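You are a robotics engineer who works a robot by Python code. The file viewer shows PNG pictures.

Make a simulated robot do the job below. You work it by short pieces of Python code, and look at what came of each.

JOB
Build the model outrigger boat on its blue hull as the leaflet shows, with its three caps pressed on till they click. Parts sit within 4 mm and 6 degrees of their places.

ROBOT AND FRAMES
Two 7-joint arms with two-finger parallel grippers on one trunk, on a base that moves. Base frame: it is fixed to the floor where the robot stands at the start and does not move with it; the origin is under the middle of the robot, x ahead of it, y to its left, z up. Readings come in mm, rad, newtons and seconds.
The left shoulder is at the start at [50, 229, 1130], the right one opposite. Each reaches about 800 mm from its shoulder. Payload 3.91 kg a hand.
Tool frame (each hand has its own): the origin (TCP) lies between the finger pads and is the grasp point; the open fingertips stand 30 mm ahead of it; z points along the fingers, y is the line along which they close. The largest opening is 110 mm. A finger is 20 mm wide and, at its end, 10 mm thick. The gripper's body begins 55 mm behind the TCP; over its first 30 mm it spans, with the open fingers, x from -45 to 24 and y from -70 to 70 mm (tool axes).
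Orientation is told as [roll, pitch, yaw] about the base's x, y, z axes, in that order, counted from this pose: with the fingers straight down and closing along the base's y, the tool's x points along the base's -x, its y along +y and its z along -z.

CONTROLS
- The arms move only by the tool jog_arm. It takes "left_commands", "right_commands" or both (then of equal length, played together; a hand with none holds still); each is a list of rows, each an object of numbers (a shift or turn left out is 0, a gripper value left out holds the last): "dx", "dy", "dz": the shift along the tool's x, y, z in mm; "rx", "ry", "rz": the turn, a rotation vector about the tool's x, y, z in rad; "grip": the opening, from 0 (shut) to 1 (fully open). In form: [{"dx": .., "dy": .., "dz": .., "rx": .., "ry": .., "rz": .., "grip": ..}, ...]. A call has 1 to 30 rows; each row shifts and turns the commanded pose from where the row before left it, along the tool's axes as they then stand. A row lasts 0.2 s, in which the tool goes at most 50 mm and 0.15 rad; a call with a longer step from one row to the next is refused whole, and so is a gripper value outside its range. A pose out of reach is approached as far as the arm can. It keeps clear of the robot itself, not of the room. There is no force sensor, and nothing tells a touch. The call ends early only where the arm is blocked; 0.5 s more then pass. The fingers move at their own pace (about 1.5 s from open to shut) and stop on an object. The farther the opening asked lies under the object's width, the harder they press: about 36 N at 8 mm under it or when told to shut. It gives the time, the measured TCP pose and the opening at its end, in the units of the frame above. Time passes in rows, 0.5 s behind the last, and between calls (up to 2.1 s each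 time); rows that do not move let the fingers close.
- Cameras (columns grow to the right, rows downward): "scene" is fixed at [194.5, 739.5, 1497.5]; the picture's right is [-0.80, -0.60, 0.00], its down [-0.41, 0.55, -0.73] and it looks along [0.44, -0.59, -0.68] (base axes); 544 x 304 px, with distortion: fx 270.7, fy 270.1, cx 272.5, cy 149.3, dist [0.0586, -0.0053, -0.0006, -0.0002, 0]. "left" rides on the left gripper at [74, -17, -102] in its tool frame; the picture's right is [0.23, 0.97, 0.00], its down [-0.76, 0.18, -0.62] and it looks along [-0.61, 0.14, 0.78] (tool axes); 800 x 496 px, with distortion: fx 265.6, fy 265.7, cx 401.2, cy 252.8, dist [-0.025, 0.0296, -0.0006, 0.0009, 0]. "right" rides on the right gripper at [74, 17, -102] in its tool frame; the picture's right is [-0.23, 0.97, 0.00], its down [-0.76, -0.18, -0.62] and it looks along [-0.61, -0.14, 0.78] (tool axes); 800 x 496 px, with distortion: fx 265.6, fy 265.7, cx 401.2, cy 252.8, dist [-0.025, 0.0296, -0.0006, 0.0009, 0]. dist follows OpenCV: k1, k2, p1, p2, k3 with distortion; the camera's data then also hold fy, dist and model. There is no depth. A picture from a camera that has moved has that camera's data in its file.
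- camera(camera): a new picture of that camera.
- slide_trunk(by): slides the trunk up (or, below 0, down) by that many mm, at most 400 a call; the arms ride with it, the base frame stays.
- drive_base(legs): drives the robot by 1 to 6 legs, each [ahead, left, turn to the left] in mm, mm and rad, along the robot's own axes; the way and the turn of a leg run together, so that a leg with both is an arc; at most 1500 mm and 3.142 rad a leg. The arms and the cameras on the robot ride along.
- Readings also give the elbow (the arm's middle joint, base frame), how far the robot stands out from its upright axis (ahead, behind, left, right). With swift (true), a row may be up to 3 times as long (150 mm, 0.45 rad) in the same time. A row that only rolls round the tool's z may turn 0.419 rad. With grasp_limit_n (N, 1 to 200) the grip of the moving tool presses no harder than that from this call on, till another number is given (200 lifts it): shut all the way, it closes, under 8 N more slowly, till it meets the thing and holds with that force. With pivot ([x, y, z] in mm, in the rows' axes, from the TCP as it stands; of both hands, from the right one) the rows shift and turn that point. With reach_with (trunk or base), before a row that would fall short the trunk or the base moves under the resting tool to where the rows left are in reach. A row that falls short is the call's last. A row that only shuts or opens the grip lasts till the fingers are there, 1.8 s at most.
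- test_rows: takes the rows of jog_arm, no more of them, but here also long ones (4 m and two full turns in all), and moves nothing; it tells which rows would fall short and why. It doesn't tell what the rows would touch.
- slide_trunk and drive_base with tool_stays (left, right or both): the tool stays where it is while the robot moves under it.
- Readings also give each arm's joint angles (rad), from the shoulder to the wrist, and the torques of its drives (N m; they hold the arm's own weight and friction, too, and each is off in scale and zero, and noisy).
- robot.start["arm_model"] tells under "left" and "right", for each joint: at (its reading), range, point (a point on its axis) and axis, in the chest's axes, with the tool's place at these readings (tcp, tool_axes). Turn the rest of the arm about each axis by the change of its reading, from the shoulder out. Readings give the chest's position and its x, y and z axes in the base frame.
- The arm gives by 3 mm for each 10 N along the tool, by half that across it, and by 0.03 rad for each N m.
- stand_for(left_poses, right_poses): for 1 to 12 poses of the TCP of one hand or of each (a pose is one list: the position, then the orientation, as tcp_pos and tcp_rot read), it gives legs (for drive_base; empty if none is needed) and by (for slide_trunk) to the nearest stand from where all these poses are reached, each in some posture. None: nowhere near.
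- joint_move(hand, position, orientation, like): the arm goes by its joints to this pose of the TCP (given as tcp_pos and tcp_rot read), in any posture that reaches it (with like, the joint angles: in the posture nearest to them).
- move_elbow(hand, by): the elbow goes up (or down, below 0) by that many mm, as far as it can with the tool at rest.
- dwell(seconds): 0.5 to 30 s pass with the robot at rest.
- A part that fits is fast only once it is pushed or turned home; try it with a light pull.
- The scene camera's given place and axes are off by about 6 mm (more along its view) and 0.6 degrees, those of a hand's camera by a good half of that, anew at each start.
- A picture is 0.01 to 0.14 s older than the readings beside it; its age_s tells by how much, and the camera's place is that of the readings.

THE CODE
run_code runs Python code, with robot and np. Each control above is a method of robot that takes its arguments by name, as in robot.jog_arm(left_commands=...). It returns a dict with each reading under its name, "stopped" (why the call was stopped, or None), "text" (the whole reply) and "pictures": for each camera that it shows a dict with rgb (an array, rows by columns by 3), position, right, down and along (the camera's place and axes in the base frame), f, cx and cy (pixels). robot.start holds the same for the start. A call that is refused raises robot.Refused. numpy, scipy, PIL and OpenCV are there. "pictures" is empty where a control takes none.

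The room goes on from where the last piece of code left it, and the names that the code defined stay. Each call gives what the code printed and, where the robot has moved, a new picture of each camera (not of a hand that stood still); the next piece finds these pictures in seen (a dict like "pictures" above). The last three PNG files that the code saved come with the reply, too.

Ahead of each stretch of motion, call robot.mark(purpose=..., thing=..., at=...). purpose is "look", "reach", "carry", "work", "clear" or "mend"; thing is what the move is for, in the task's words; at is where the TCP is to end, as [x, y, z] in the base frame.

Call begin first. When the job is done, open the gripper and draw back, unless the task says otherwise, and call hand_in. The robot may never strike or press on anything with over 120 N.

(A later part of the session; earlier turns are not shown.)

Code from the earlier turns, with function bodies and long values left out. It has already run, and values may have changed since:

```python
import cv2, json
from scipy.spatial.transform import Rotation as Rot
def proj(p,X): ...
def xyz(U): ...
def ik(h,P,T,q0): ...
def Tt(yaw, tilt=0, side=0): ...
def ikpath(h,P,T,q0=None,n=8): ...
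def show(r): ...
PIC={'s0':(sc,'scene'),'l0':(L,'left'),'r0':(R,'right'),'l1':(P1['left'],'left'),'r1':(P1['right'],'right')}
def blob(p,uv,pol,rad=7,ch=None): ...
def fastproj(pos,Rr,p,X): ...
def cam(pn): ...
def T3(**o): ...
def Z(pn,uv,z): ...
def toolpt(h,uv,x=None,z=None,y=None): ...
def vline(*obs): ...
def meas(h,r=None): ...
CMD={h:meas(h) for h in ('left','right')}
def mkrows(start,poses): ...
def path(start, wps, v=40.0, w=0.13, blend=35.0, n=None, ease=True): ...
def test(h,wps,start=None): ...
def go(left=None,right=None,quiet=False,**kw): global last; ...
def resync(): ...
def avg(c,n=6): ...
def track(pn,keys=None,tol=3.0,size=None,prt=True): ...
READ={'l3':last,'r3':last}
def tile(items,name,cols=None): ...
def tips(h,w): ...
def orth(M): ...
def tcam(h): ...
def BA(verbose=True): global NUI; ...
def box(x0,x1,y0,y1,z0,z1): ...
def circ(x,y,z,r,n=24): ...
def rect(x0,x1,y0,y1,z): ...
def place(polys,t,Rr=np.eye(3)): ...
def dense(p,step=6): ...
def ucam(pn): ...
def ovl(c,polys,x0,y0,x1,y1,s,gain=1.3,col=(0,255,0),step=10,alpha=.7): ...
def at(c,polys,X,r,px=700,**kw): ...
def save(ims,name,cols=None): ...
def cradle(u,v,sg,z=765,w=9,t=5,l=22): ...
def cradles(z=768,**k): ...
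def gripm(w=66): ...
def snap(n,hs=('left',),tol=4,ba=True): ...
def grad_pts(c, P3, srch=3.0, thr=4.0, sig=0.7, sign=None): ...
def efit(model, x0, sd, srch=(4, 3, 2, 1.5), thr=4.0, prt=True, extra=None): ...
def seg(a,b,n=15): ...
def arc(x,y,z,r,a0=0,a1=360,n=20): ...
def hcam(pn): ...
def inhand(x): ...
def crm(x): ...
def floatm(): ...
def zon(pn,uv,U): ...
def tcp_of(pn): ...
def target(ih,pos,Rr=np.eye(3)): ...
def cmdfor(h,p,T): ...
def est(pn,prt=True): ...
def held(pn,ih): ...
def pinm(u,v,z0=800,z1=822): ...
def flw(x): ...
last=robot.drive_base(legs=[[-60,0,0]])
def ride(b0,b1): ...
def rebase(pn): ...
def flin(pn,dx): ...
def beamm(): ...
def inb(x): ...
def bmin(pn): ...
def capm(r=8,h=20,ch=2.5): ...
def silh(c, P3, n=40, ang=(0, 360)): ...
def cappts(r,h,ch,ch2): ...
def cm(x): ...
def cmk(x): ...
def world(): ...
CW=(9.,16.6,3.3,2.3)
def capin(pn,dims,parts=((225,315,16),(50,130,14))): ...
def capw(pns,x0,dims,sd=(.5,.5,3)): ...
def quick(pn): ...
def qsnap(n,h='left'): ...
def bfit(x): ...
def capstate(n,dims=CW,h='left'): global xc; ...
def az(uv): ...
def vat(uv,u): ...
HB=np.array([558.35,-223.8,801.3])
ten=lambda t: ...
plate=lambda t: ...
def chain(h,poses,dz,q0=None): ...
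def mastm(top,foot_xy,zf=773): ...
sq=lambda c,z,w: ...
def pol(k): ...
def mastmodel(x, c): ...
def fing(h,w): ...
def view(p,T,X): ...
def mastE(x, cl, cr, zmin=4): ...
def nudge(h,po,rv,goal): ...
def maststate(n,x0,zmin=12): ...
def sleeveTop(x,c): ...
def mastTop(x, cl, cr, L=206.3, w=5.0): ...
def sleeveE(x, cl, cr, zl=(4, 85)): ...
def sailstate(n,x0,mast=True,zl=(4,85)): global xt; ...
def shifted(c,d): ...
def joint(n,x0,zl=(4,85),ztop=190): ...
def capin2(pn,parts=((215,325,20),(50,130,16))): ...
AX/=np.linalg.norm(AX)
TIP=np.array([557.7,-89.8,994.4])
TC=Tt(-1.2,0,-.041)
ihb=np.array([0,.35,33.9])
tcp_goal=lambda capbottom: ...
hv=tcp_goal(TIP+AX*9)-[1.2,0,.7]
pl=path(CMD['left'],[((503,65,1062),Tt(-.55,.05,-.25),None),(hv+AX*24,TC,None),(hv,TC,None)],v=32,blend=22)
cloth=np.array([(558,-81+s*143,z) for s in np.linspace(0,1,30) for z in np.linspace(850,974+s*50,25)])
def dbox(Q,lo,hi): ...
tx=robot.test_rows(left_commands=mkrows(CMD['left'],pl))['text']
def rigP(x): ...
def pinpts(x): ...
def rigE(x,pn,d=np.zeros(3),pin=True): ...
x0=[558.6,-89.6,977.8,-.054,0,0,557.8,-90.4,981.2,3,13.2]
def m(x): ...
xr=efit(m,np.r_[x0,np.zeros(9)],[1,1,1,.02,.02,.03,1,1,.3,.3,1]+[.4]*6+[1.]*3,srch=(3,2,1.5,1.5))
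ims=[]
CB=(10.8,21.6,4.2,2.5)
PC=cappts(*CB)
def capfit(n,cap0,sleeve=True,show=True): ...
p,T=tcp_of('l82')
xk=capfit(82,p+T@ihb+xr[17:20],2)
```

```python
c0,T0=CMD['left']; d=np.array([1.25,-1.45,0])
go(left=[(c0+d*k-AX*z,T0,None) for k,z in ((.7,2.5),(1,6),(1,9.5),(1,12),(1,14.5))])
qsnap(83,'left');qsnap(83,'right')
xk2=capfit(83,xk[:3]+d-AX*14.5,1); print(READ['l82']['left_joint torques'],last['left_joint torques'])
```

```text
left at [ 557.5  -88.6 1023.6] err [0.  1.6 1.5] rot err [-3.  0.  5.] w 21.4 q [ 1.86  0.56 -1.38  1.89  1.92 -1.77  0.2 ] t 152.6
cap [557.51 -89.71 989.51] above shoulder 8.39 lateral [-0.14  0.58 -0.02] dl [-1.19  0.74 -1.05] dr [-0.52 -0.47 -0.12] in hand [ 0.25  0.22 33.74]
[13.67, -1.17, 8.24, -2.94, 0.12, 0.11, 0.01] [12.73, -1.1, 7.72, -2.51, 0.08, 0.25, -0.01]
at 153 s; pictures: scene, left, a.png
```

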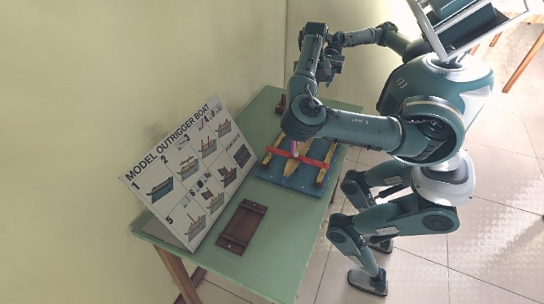

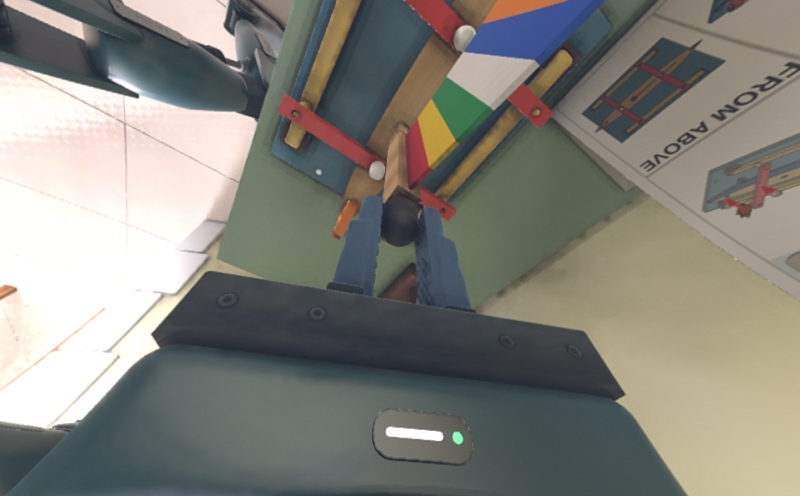

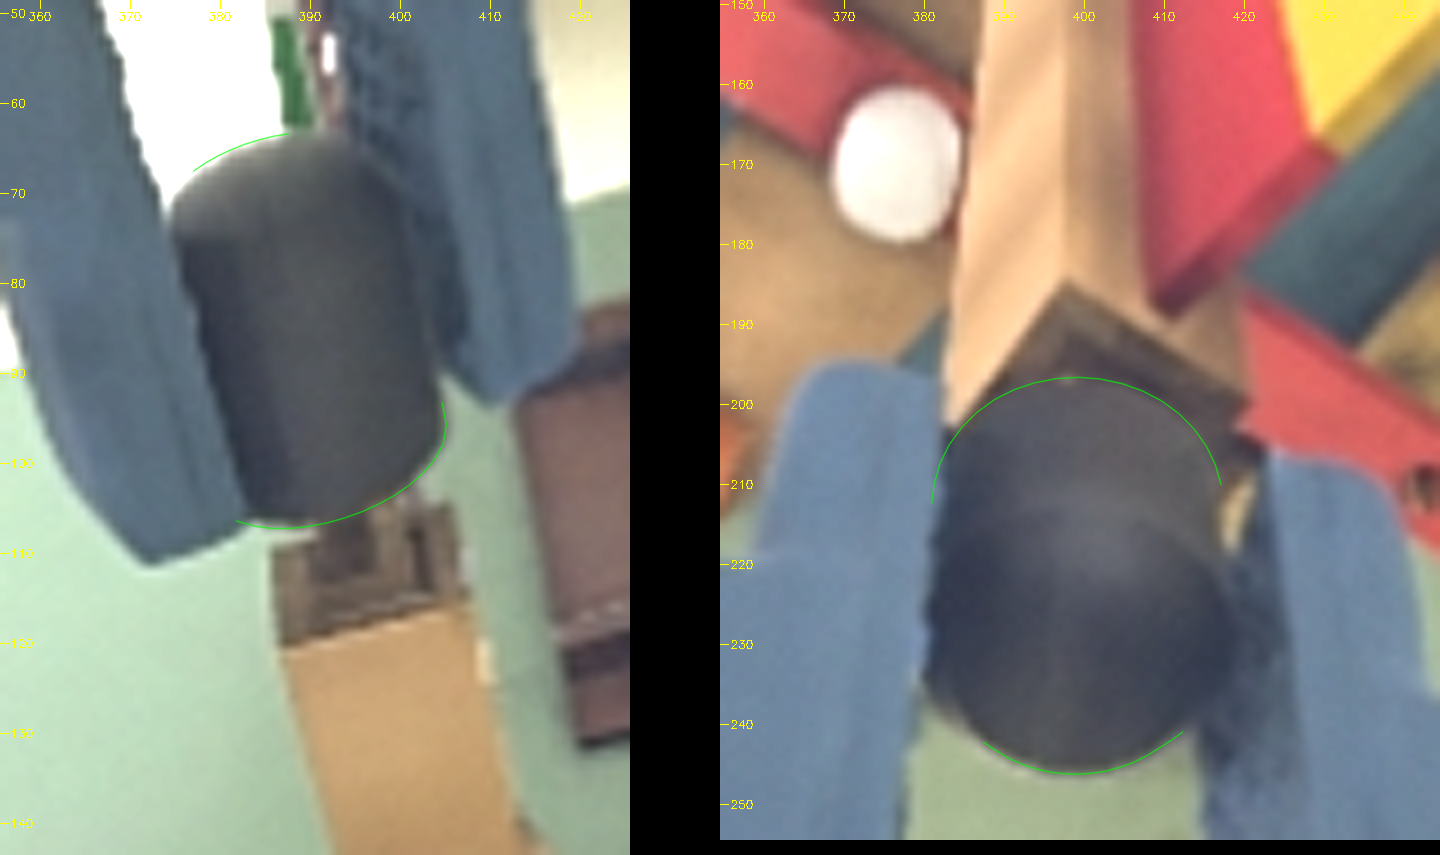

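```python
cP,TP=CMD['left']; cP=cP+[0,-.5,0]
robot.mark(purpose='work',thing='black cap',at=list(xyz(cP-AX*9)))
xk_=xk2; n=84; prev=0
for z in (7.5,11,14,16.5):
    go(left=[(cP-AX*zz,TP,None) for zz in ((3.5,z) if prev==0 else (z,))],quiet=True)
    qsnap(n,'left');qsnap(n,'right')
    guess=xk_[:3]-AX*min(z-prev,max((xk_[:3]-xr[6:9])@AX,0))
    print(z,'reading',(meas('left')[0]-CMD['left'][0]).round(1),last['left_joint torques'][:4],last['left_gripper_width'])
    xk_=capfit(n,guess,1); n+=1; prev=z
save([ovl('r%d'%k,[],370,65,420,135,9,gain=1.7) for k in range(84,88)],'b.png')
```

```text
7.5 reading [-0.2  0.6  0.2] [11.97, -1.9, 7.4, -2.88] 21.4
cap [557.56 -90.46 982.61] above shoulder 1.46 lateral [-0.09  0.12 -0.  ] dl [-0.42  1.87  0.17] dr [-0.03  0.04  0.13] in hand [ 0.15  0.41 33.86]
11 reading [-0.4  0.4  3.4] [10.47, -1.52, 5.53, -1.95] 21.4
cap [557.6  -90.91 982.61] above shoulder 1.44 lateral [-0.06 -0.33  0.01] dl [-0.28  1.79  0.45] dr [0.13 0.26 0.33] in hand [ 0.19  0.31 33.78]
14 reading [-0.3  1.2  7.5] [8.66, -1.96, 3.41, -0.84] 21.4
cap [557.63 -90.1  981.1 ] above shoulder -0.03 lateral [-0.02  0.54 -0.02] dl [-0.66  1.29 -0.78] dr [-0.3   0.13  0.02] in hand [ 0.23  0.35 33.75]
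16.5 reading [-0.5  0.9  9.9] [6.52, -2.83, 1.61, -0.65] 21.3
cap [557.6  -90.21 981.31] above shoulder 0.17 lateral [-0.05  0.41 -0.02] dl [-0.71  1.55 -0.47] dr [-0.11  0.3   0.16] in hand [ 0.47  0.33 33.41]
at 155 s; pictures: scene, left, a.png, b.png
```

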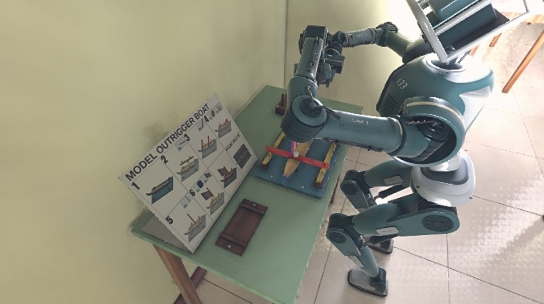

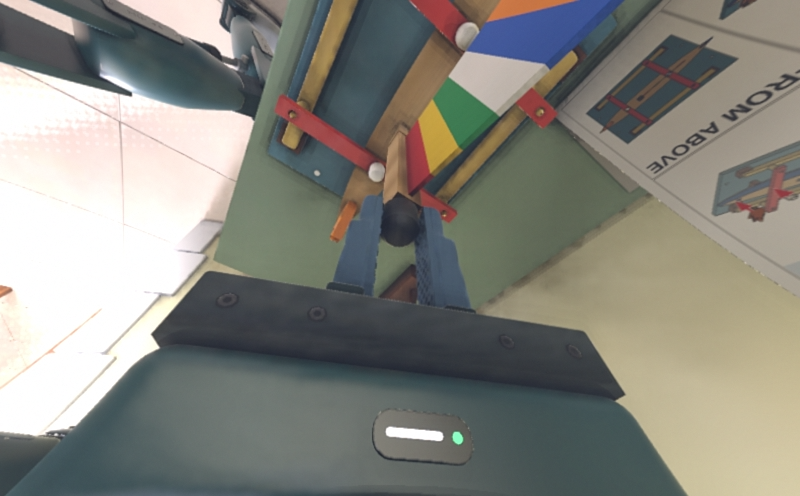

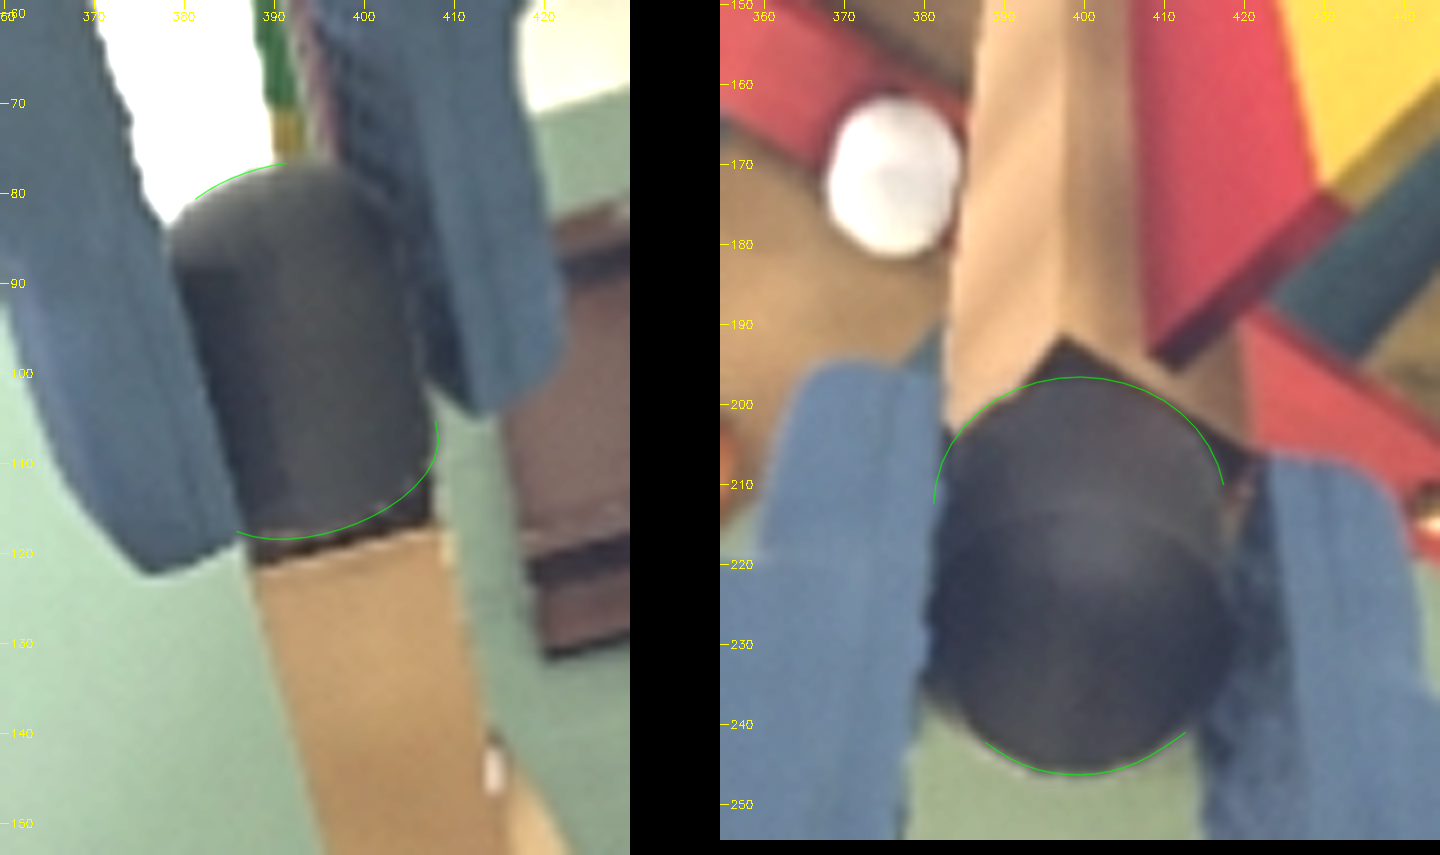

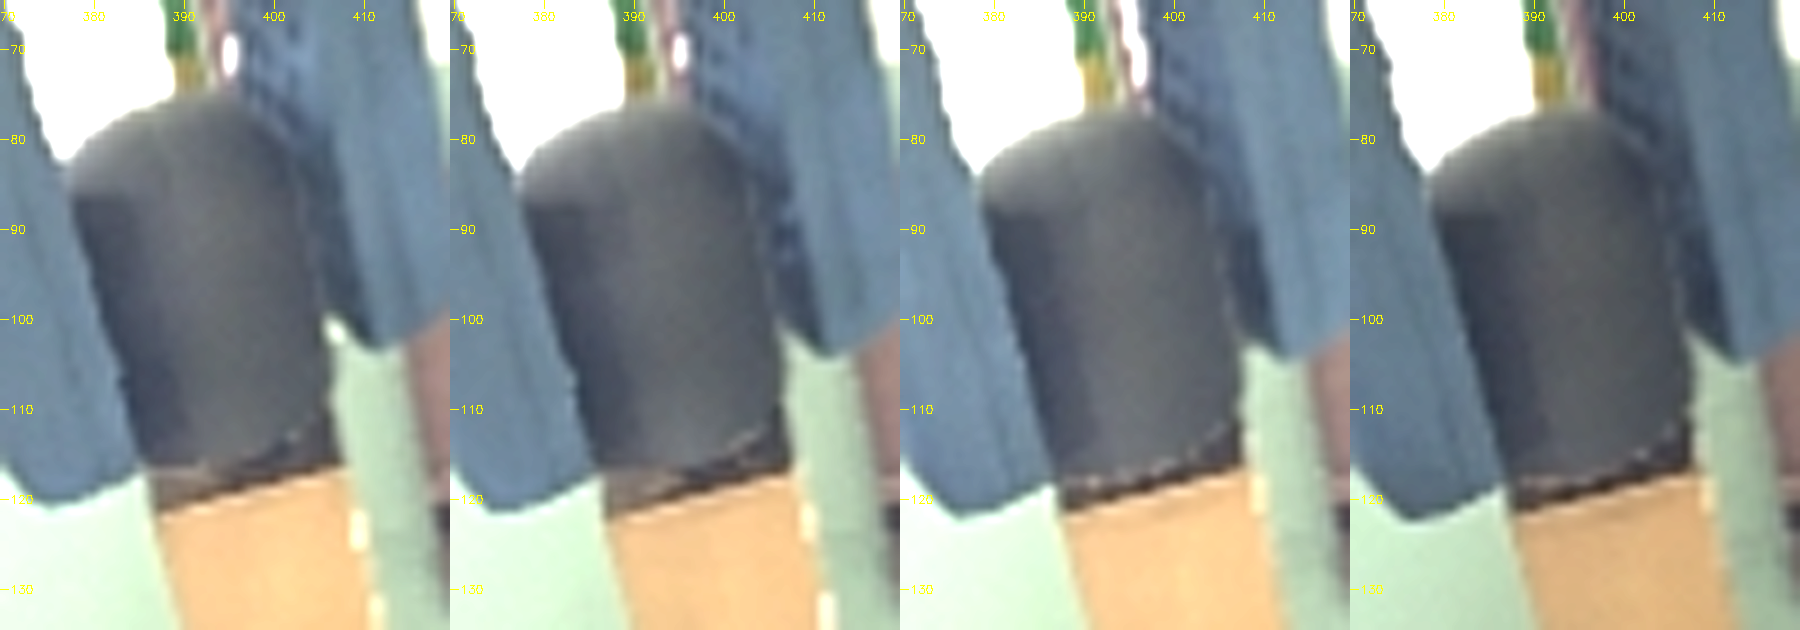

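```python
go(left=[(cP-AX*z,TP,None) for z in (12,8,5,3.5)],quiet=True)
qsnap(88,'left');qsnap(88,'right')
print((meas('left')[0]-CMD['left'][0]).round(1),last['left_joint torques'][:4])
xk3=capfit(88,xk_[:3]+AX*4,1,show=False)
save([ovl('r%d'%k,[],370,60,440,250,5,gain=1.7) for k in (87,88)]+[ovl('l%d'%k,[],370,110,440,215,8,gain=1.5)[:950] for k in (87,88)],'b.png') if False else None
save([ovl('r%d'%k,[],370,60,440,135,9,gain=1.7) for k in (87,88)]+[ovl('r%d'%k,[],385,185,455,260,9,gain=1.7) for k in (87,88)],'b.png',2)
```

```text
[-0.  -0.2  0.7] [13.7, -2.3, 8.5, -2.59]
cap [557.73 -90.36 984.71] above shoulder 3.57 lateral [ 0.08  0.13 -0.01] dl [-0.4   1.01 -1.54] dr [ 0.01 -0.25 -0.54] in hand [ 0.09  0.32 33.87]
at 156 s; pictures: scene, left, b.png
```

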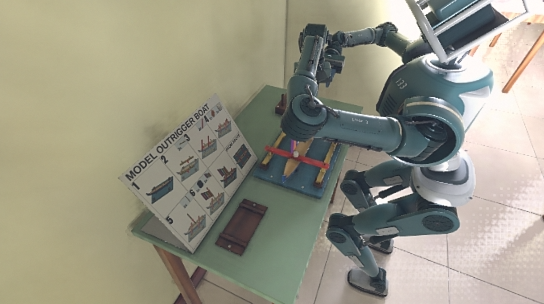

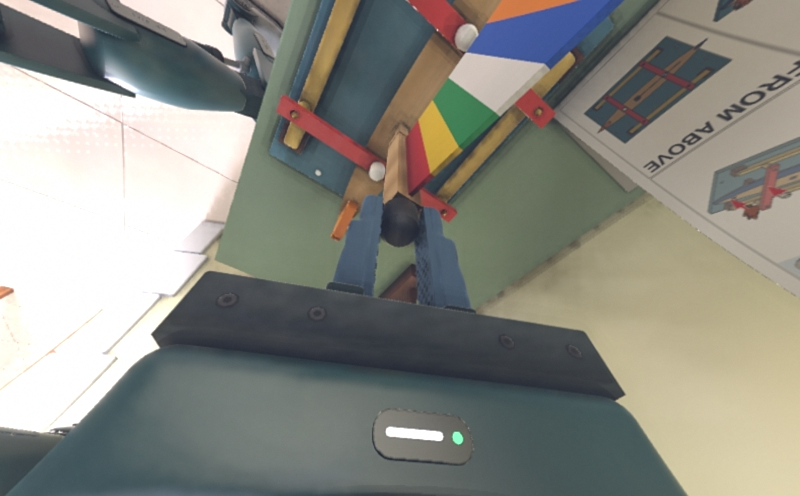

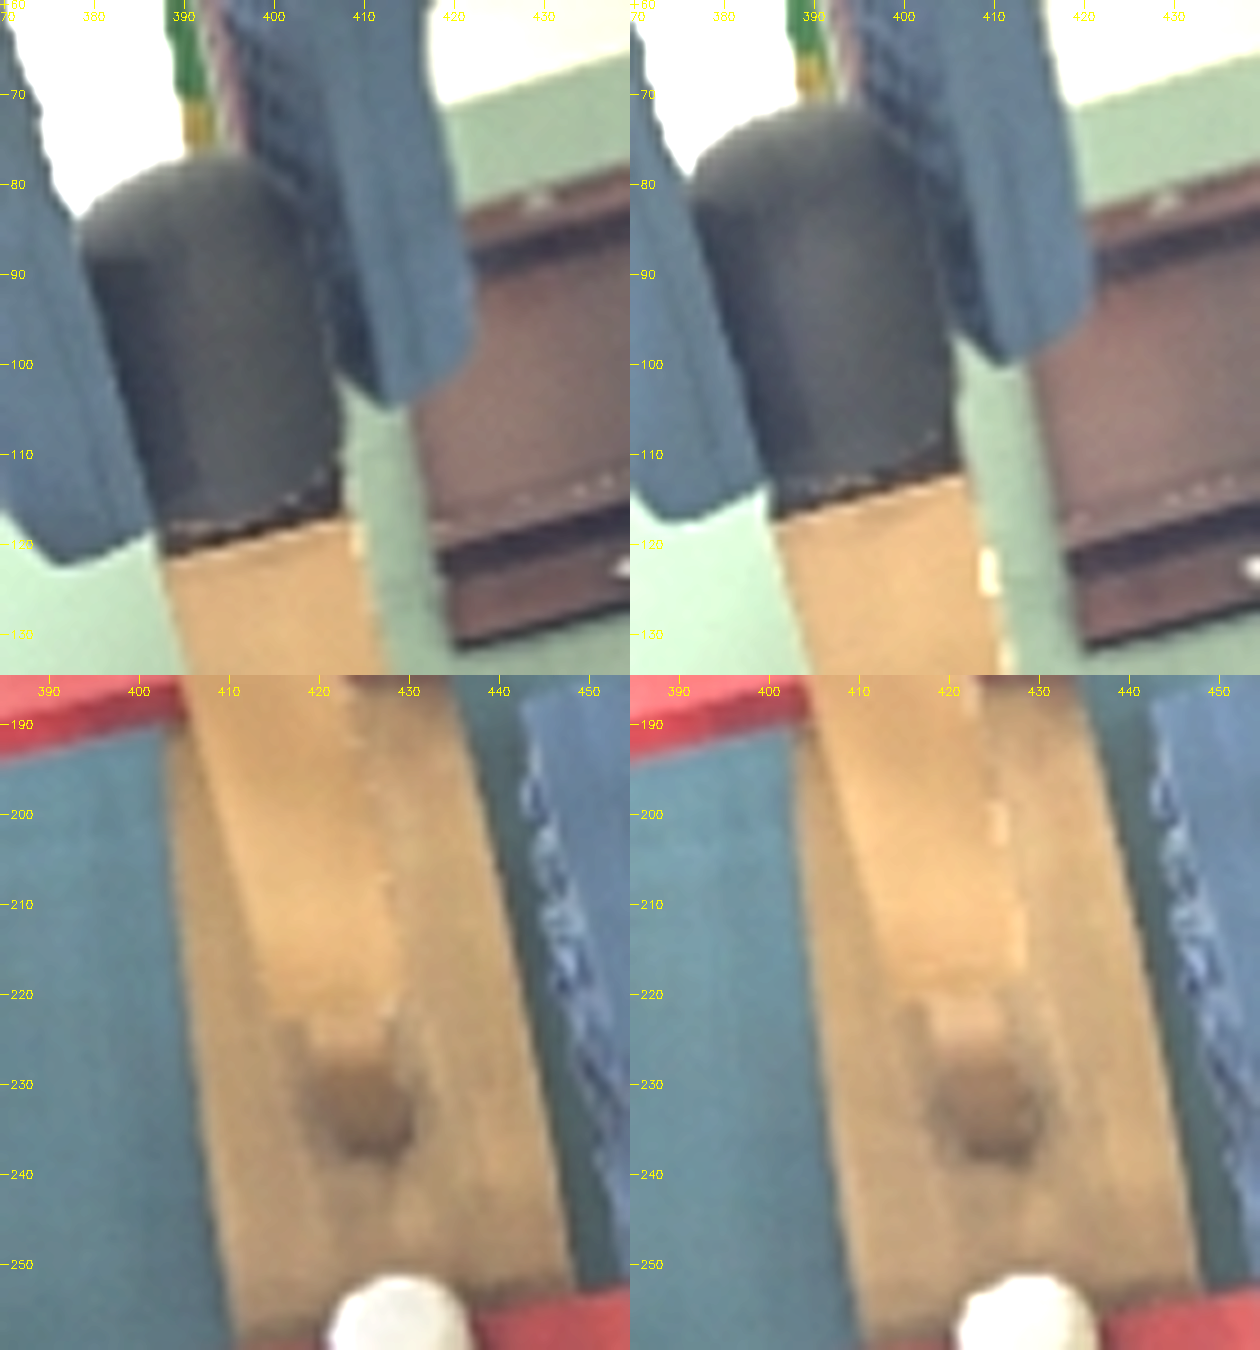

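```python
go(left=[(cP-AX*z,TP,None) for z in (6.5,9,10)],quiet=True)
qsnap(89,'left');qsnap(89,'right')
xk4=capfit(89,xk_[:3],1,show=False)
PE=np.array([470,70,1085.]); TE=Tt(-.7,.15,-.3)
pl=path((cP-AX*8,TP),[(cP+AX*55,TP,None),(PE,TE,None)],v=32,blend=25)
tx=robot.test_rows(left_commands=mkrows(CMD['left'],[(cP-AX*8,TP,None)]+pl))['text']; print(tx)
print([ (round(dbox((cloth-p)@T,(-45,-70,-110),(24,70,-55))),round(dbox((cloth-p)@T,(-11,-40,-55),(11,40,30)))) for p,T,g in pl])
assert 'every row' in tx and abs((xk4[:3]-xr[6:9])@AX)<.8
robot.mark(purpose='clear',thing='black cap',at=list(xyz(PE)))
go(left=[(cP-AX*8,TP,None),(cP-AX*8,TP,.41)],quiet=True)
go(left=pl)
snap(90,('left','right'))
save([ovl('r90',[],365,60,440,135,9,gain=1.7),ovl('r81',[],365,60,440,135,9,gain=1.7)],'b.png',2)
save(PIC['r90'][0]['rgb'],'c.png')
```

```text
cap [557.84 -90.66 981.54] above shoulder 0.38 lateral [ 0.19 -0.04  0.  ] dl [-0.61  0.47 -0.95] dr [-0.   -0.11 -0.24] in hand [ 0.22  0.31 33.65]
every row is in reach
[(99, 26), (125, 52), (132, 60), (118, 50), (105, 42), (104, 41), (112, 43), (123, 54), (128, 63)]
left at [ 469.2   70.7 1084.5] err [-0.8  0.7 -0.5] rot err [ 3. -1.  4.] w 45.2 q [ 2.06  1.31 -1.25  2.22  2.21 -1.75  0.43] t 160.7
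l90 {'screw_nl': [0.5, -0.3], 'screw_fl': [0.4, -0.3], 'rack_r': [0.4, -0.2], 'screw_fr': [0.3, -0.2], 'screw_nr': [0.5, -0.3]}
r90 {'screw_nl': [0.9, 0.6], 'screw_fl': [0.4, 0.4], 'rack_r': [0.6, 0.7]}
at 161 s; pictures: scene, left, b.png, c.png
```

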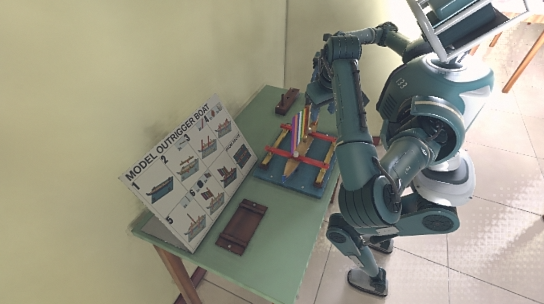

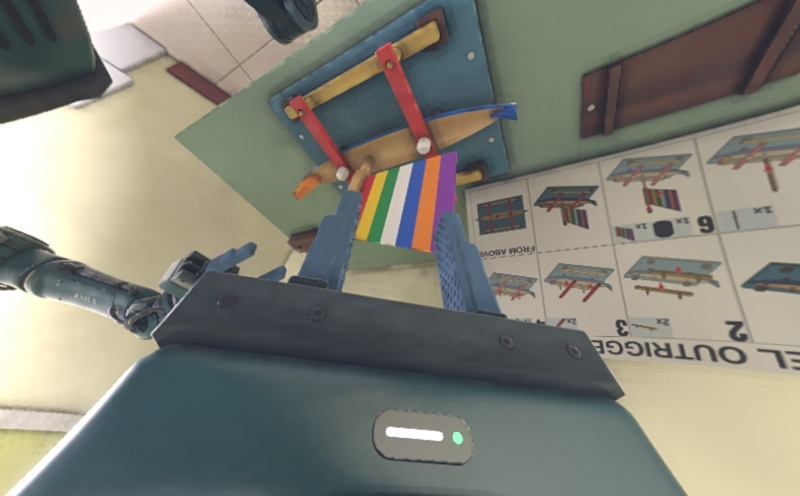

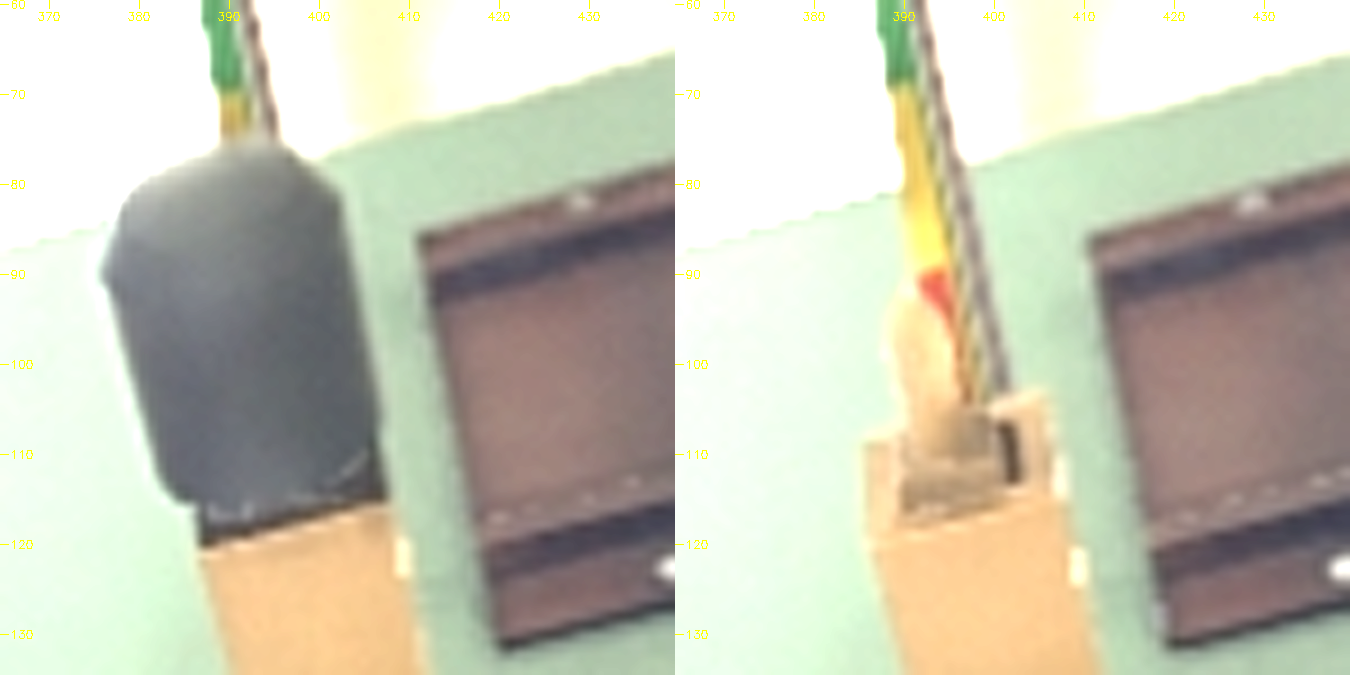

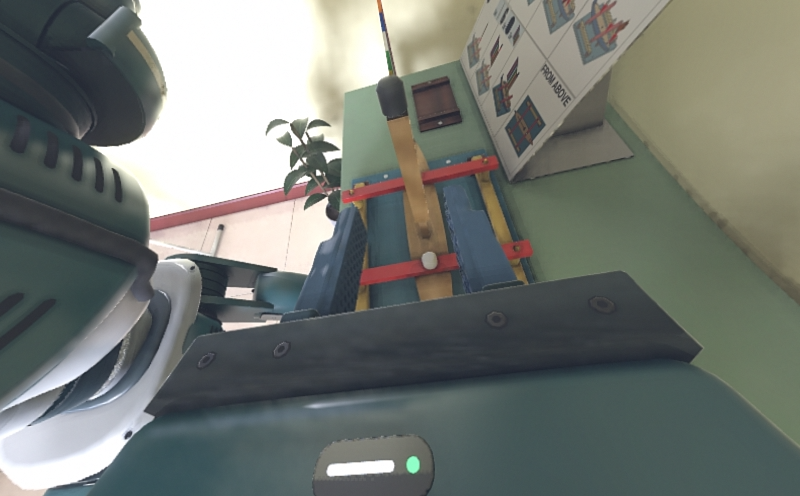

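```python
im=PIC['l90'][0]['rgb']
a=cv2.resize(im[170:260,465:720][::-1,::-1],None,fx=6,fy=6,interpolation=cv2.INTER_CUBIC)
save(a,'a.png')
save([ovl('l90',plate(HB),280,30,530,260,6,gain=1.1)],'b.png')
save([ovl('r73',plate(HB)+[(q,(255,0,0)) for q in box(HB[0]-6.4,HB[0]+6.4,HB[1]-12,HB[1]+12,HB[2],HB[2]+20)],40,10,190,130,6,gain=1.4),ovl('l81',plate(HB)+box(HB[0]-6.4,HB[0]+6.4,HB[1]-12,HB[1]+12,HB[2],HB[2]+20),210,105,300,160,10,gain=1.1)],'c.png')
for v in (-149,.8): print(capw(['l90','l81'],[558.3,v,811.3],CW,sd=(1,1,1.5)))
print(CW)
```

```text
fit [ 558.094 -148.677  811.964] 
 sd [0.31  0.561 0.554]
 res [(40, 40, 0.13), (40, 40, 0.13)]
[ 558.094 -148.677  811.964]
fit [557.931   1.659 812.642] 
 sd [0.369 0.341 0.673]
 res [(40, 40, 0.15), (40, 40, 0.17)]
[557.931   1.659 812.642]
(9.0, 16.6, 3.3, 2.3)
at 161 s; pictures: a.png, b.png, c.png
```

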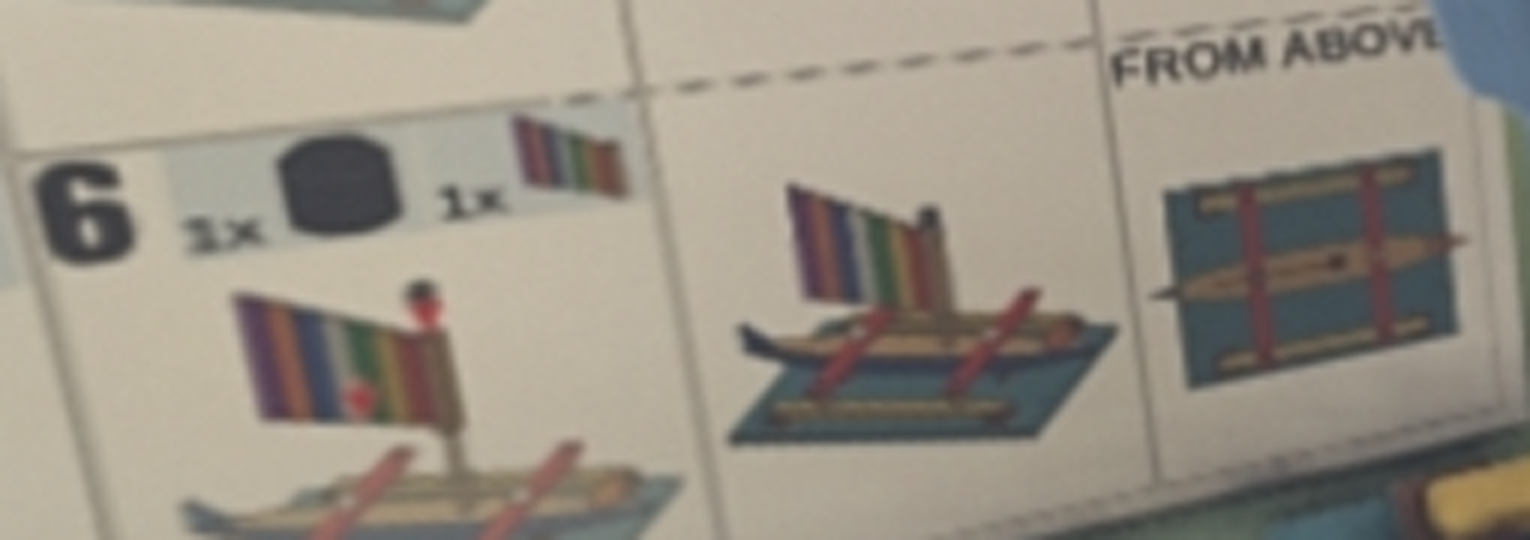

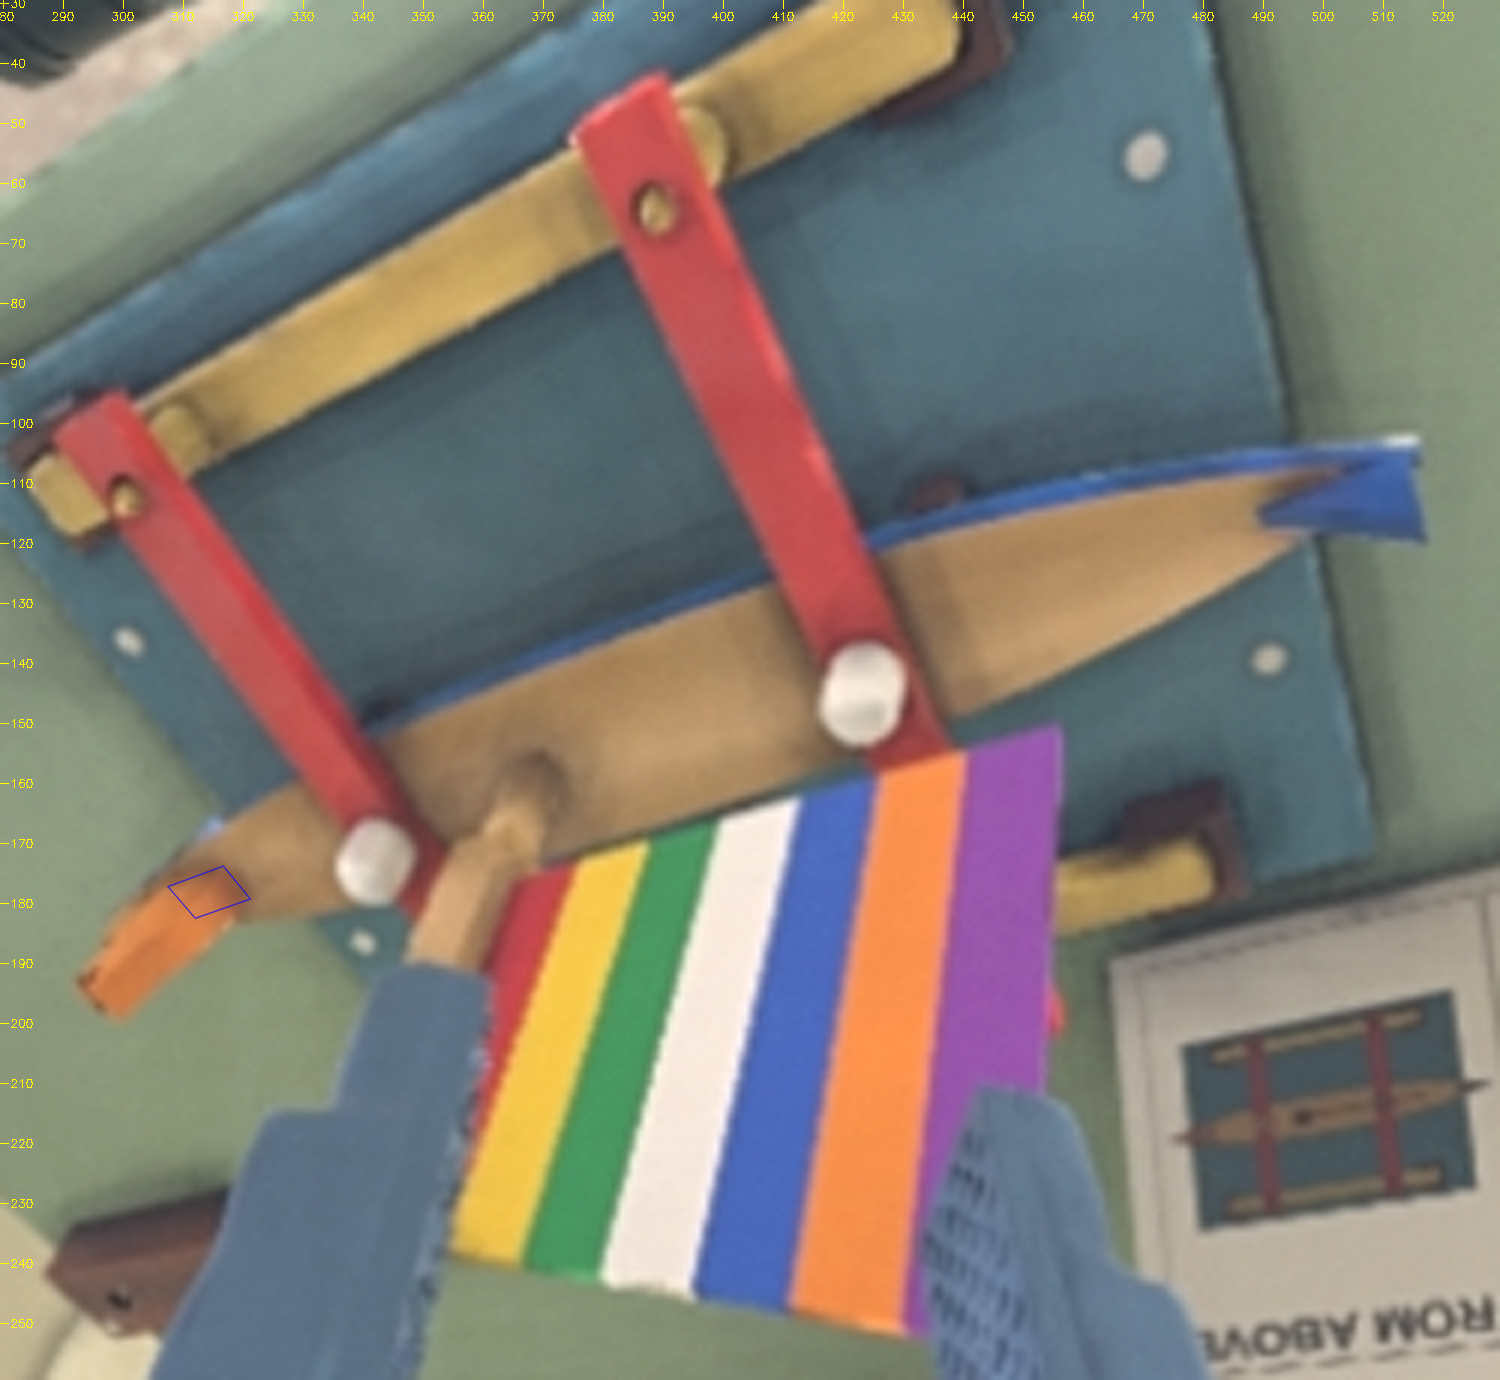

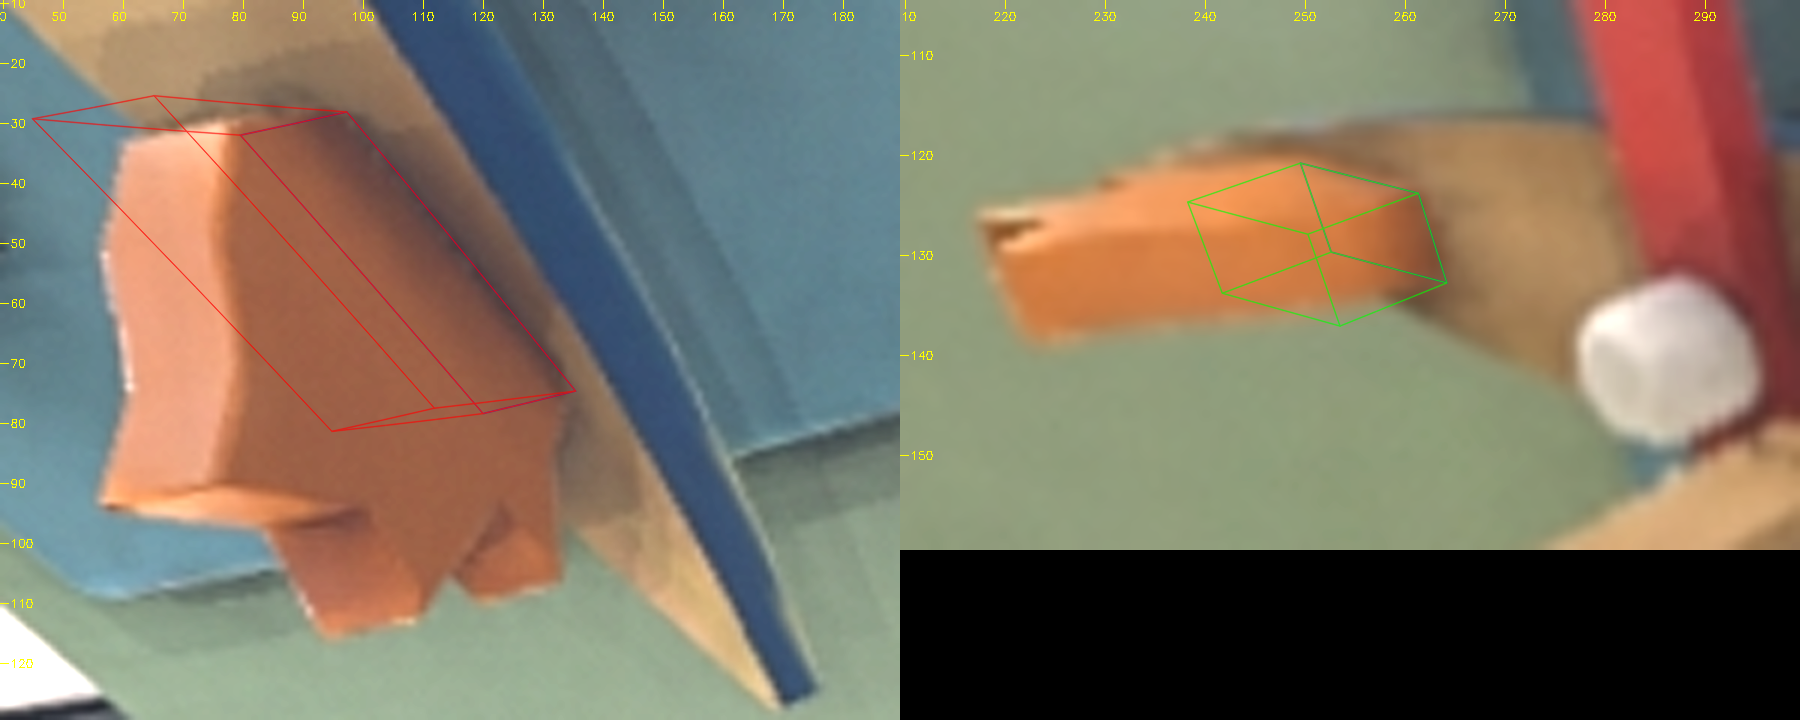

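```python
print(capw(['l90','l81','l61','r61','r63','r90'],[558.2,-149,811.5],CW,sd=(1,1,1.5)))
print(capw(['l90','l81','l61','r68','l65' ][:4],[558.2,1,811.5],CW,sd=(1,1,1.5)))
print(capw(['l90','l81','l61'],[558.2,-149,811.5],CW,sd=(1,1,1.5)))
print(capw(['l90','l81','l61'],[558.2,1,811.5],CW,sd=(1,1,1.5)))
# the same cap in the first and the last picture from the waiting pose
print(capw(['l68'],[558.,1.2,811.8],CW,sd=(1,.01,1.5)),capw(['l81'],[558.,1.2,811.8],CW,sd=(1,.01,1.5)))
```

```text
fit [ 557.889 -148.284  812.225] 
 sd [0.037 0.047 0.07 ]
 res [(40, 40, 0.12), (40, 40, 0.12), (40, 40, 0.37), (40, 40, 0.25), (40, 40, 0.69), (40, 40, 0.5)]
[ 557.889 -148.284  812.225]
fit [557.894   1.53  812.654] 
 sd [0.072 0.054 0.143]
 res [(40, 40, 0.12), (40, 40, 0.13), (40, 40, 0.11), (23, 40, 0.15)]
[557.894   1.53  812.654]
fit [ 557.814 -147.721  812.725] 
 sd [0.22  0.311 0.366]
 res [(40, 40, 0.13), (40, 40, 0.12), (40, 40, 0.13)]
[ 557.814 -147.721  812.725]
fit [558.116   1.508 812.379] 
 sd [0.123 0.064 0.203]
 res [(40, 40, 0.14), (40, 40, 0.14), (40, 40, 0.13)]
[558.116   1.508 812.379]
fit [558.438   1.2   811.859] 
 sd [0.146 0.01  0.234]
 res [(40, 40, 0.11)]
fit [558.241   1.2   812.131] 
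 sd [0.151 0.01  0.233]
 res [(40, 40, 0.14)]
[558.438   1.2   811.859] [558.241   1.2   812.131]
at 161 s; pictures: none, as the robot has not moved
```

Request:
hand_in()

```text
Handed in.
```

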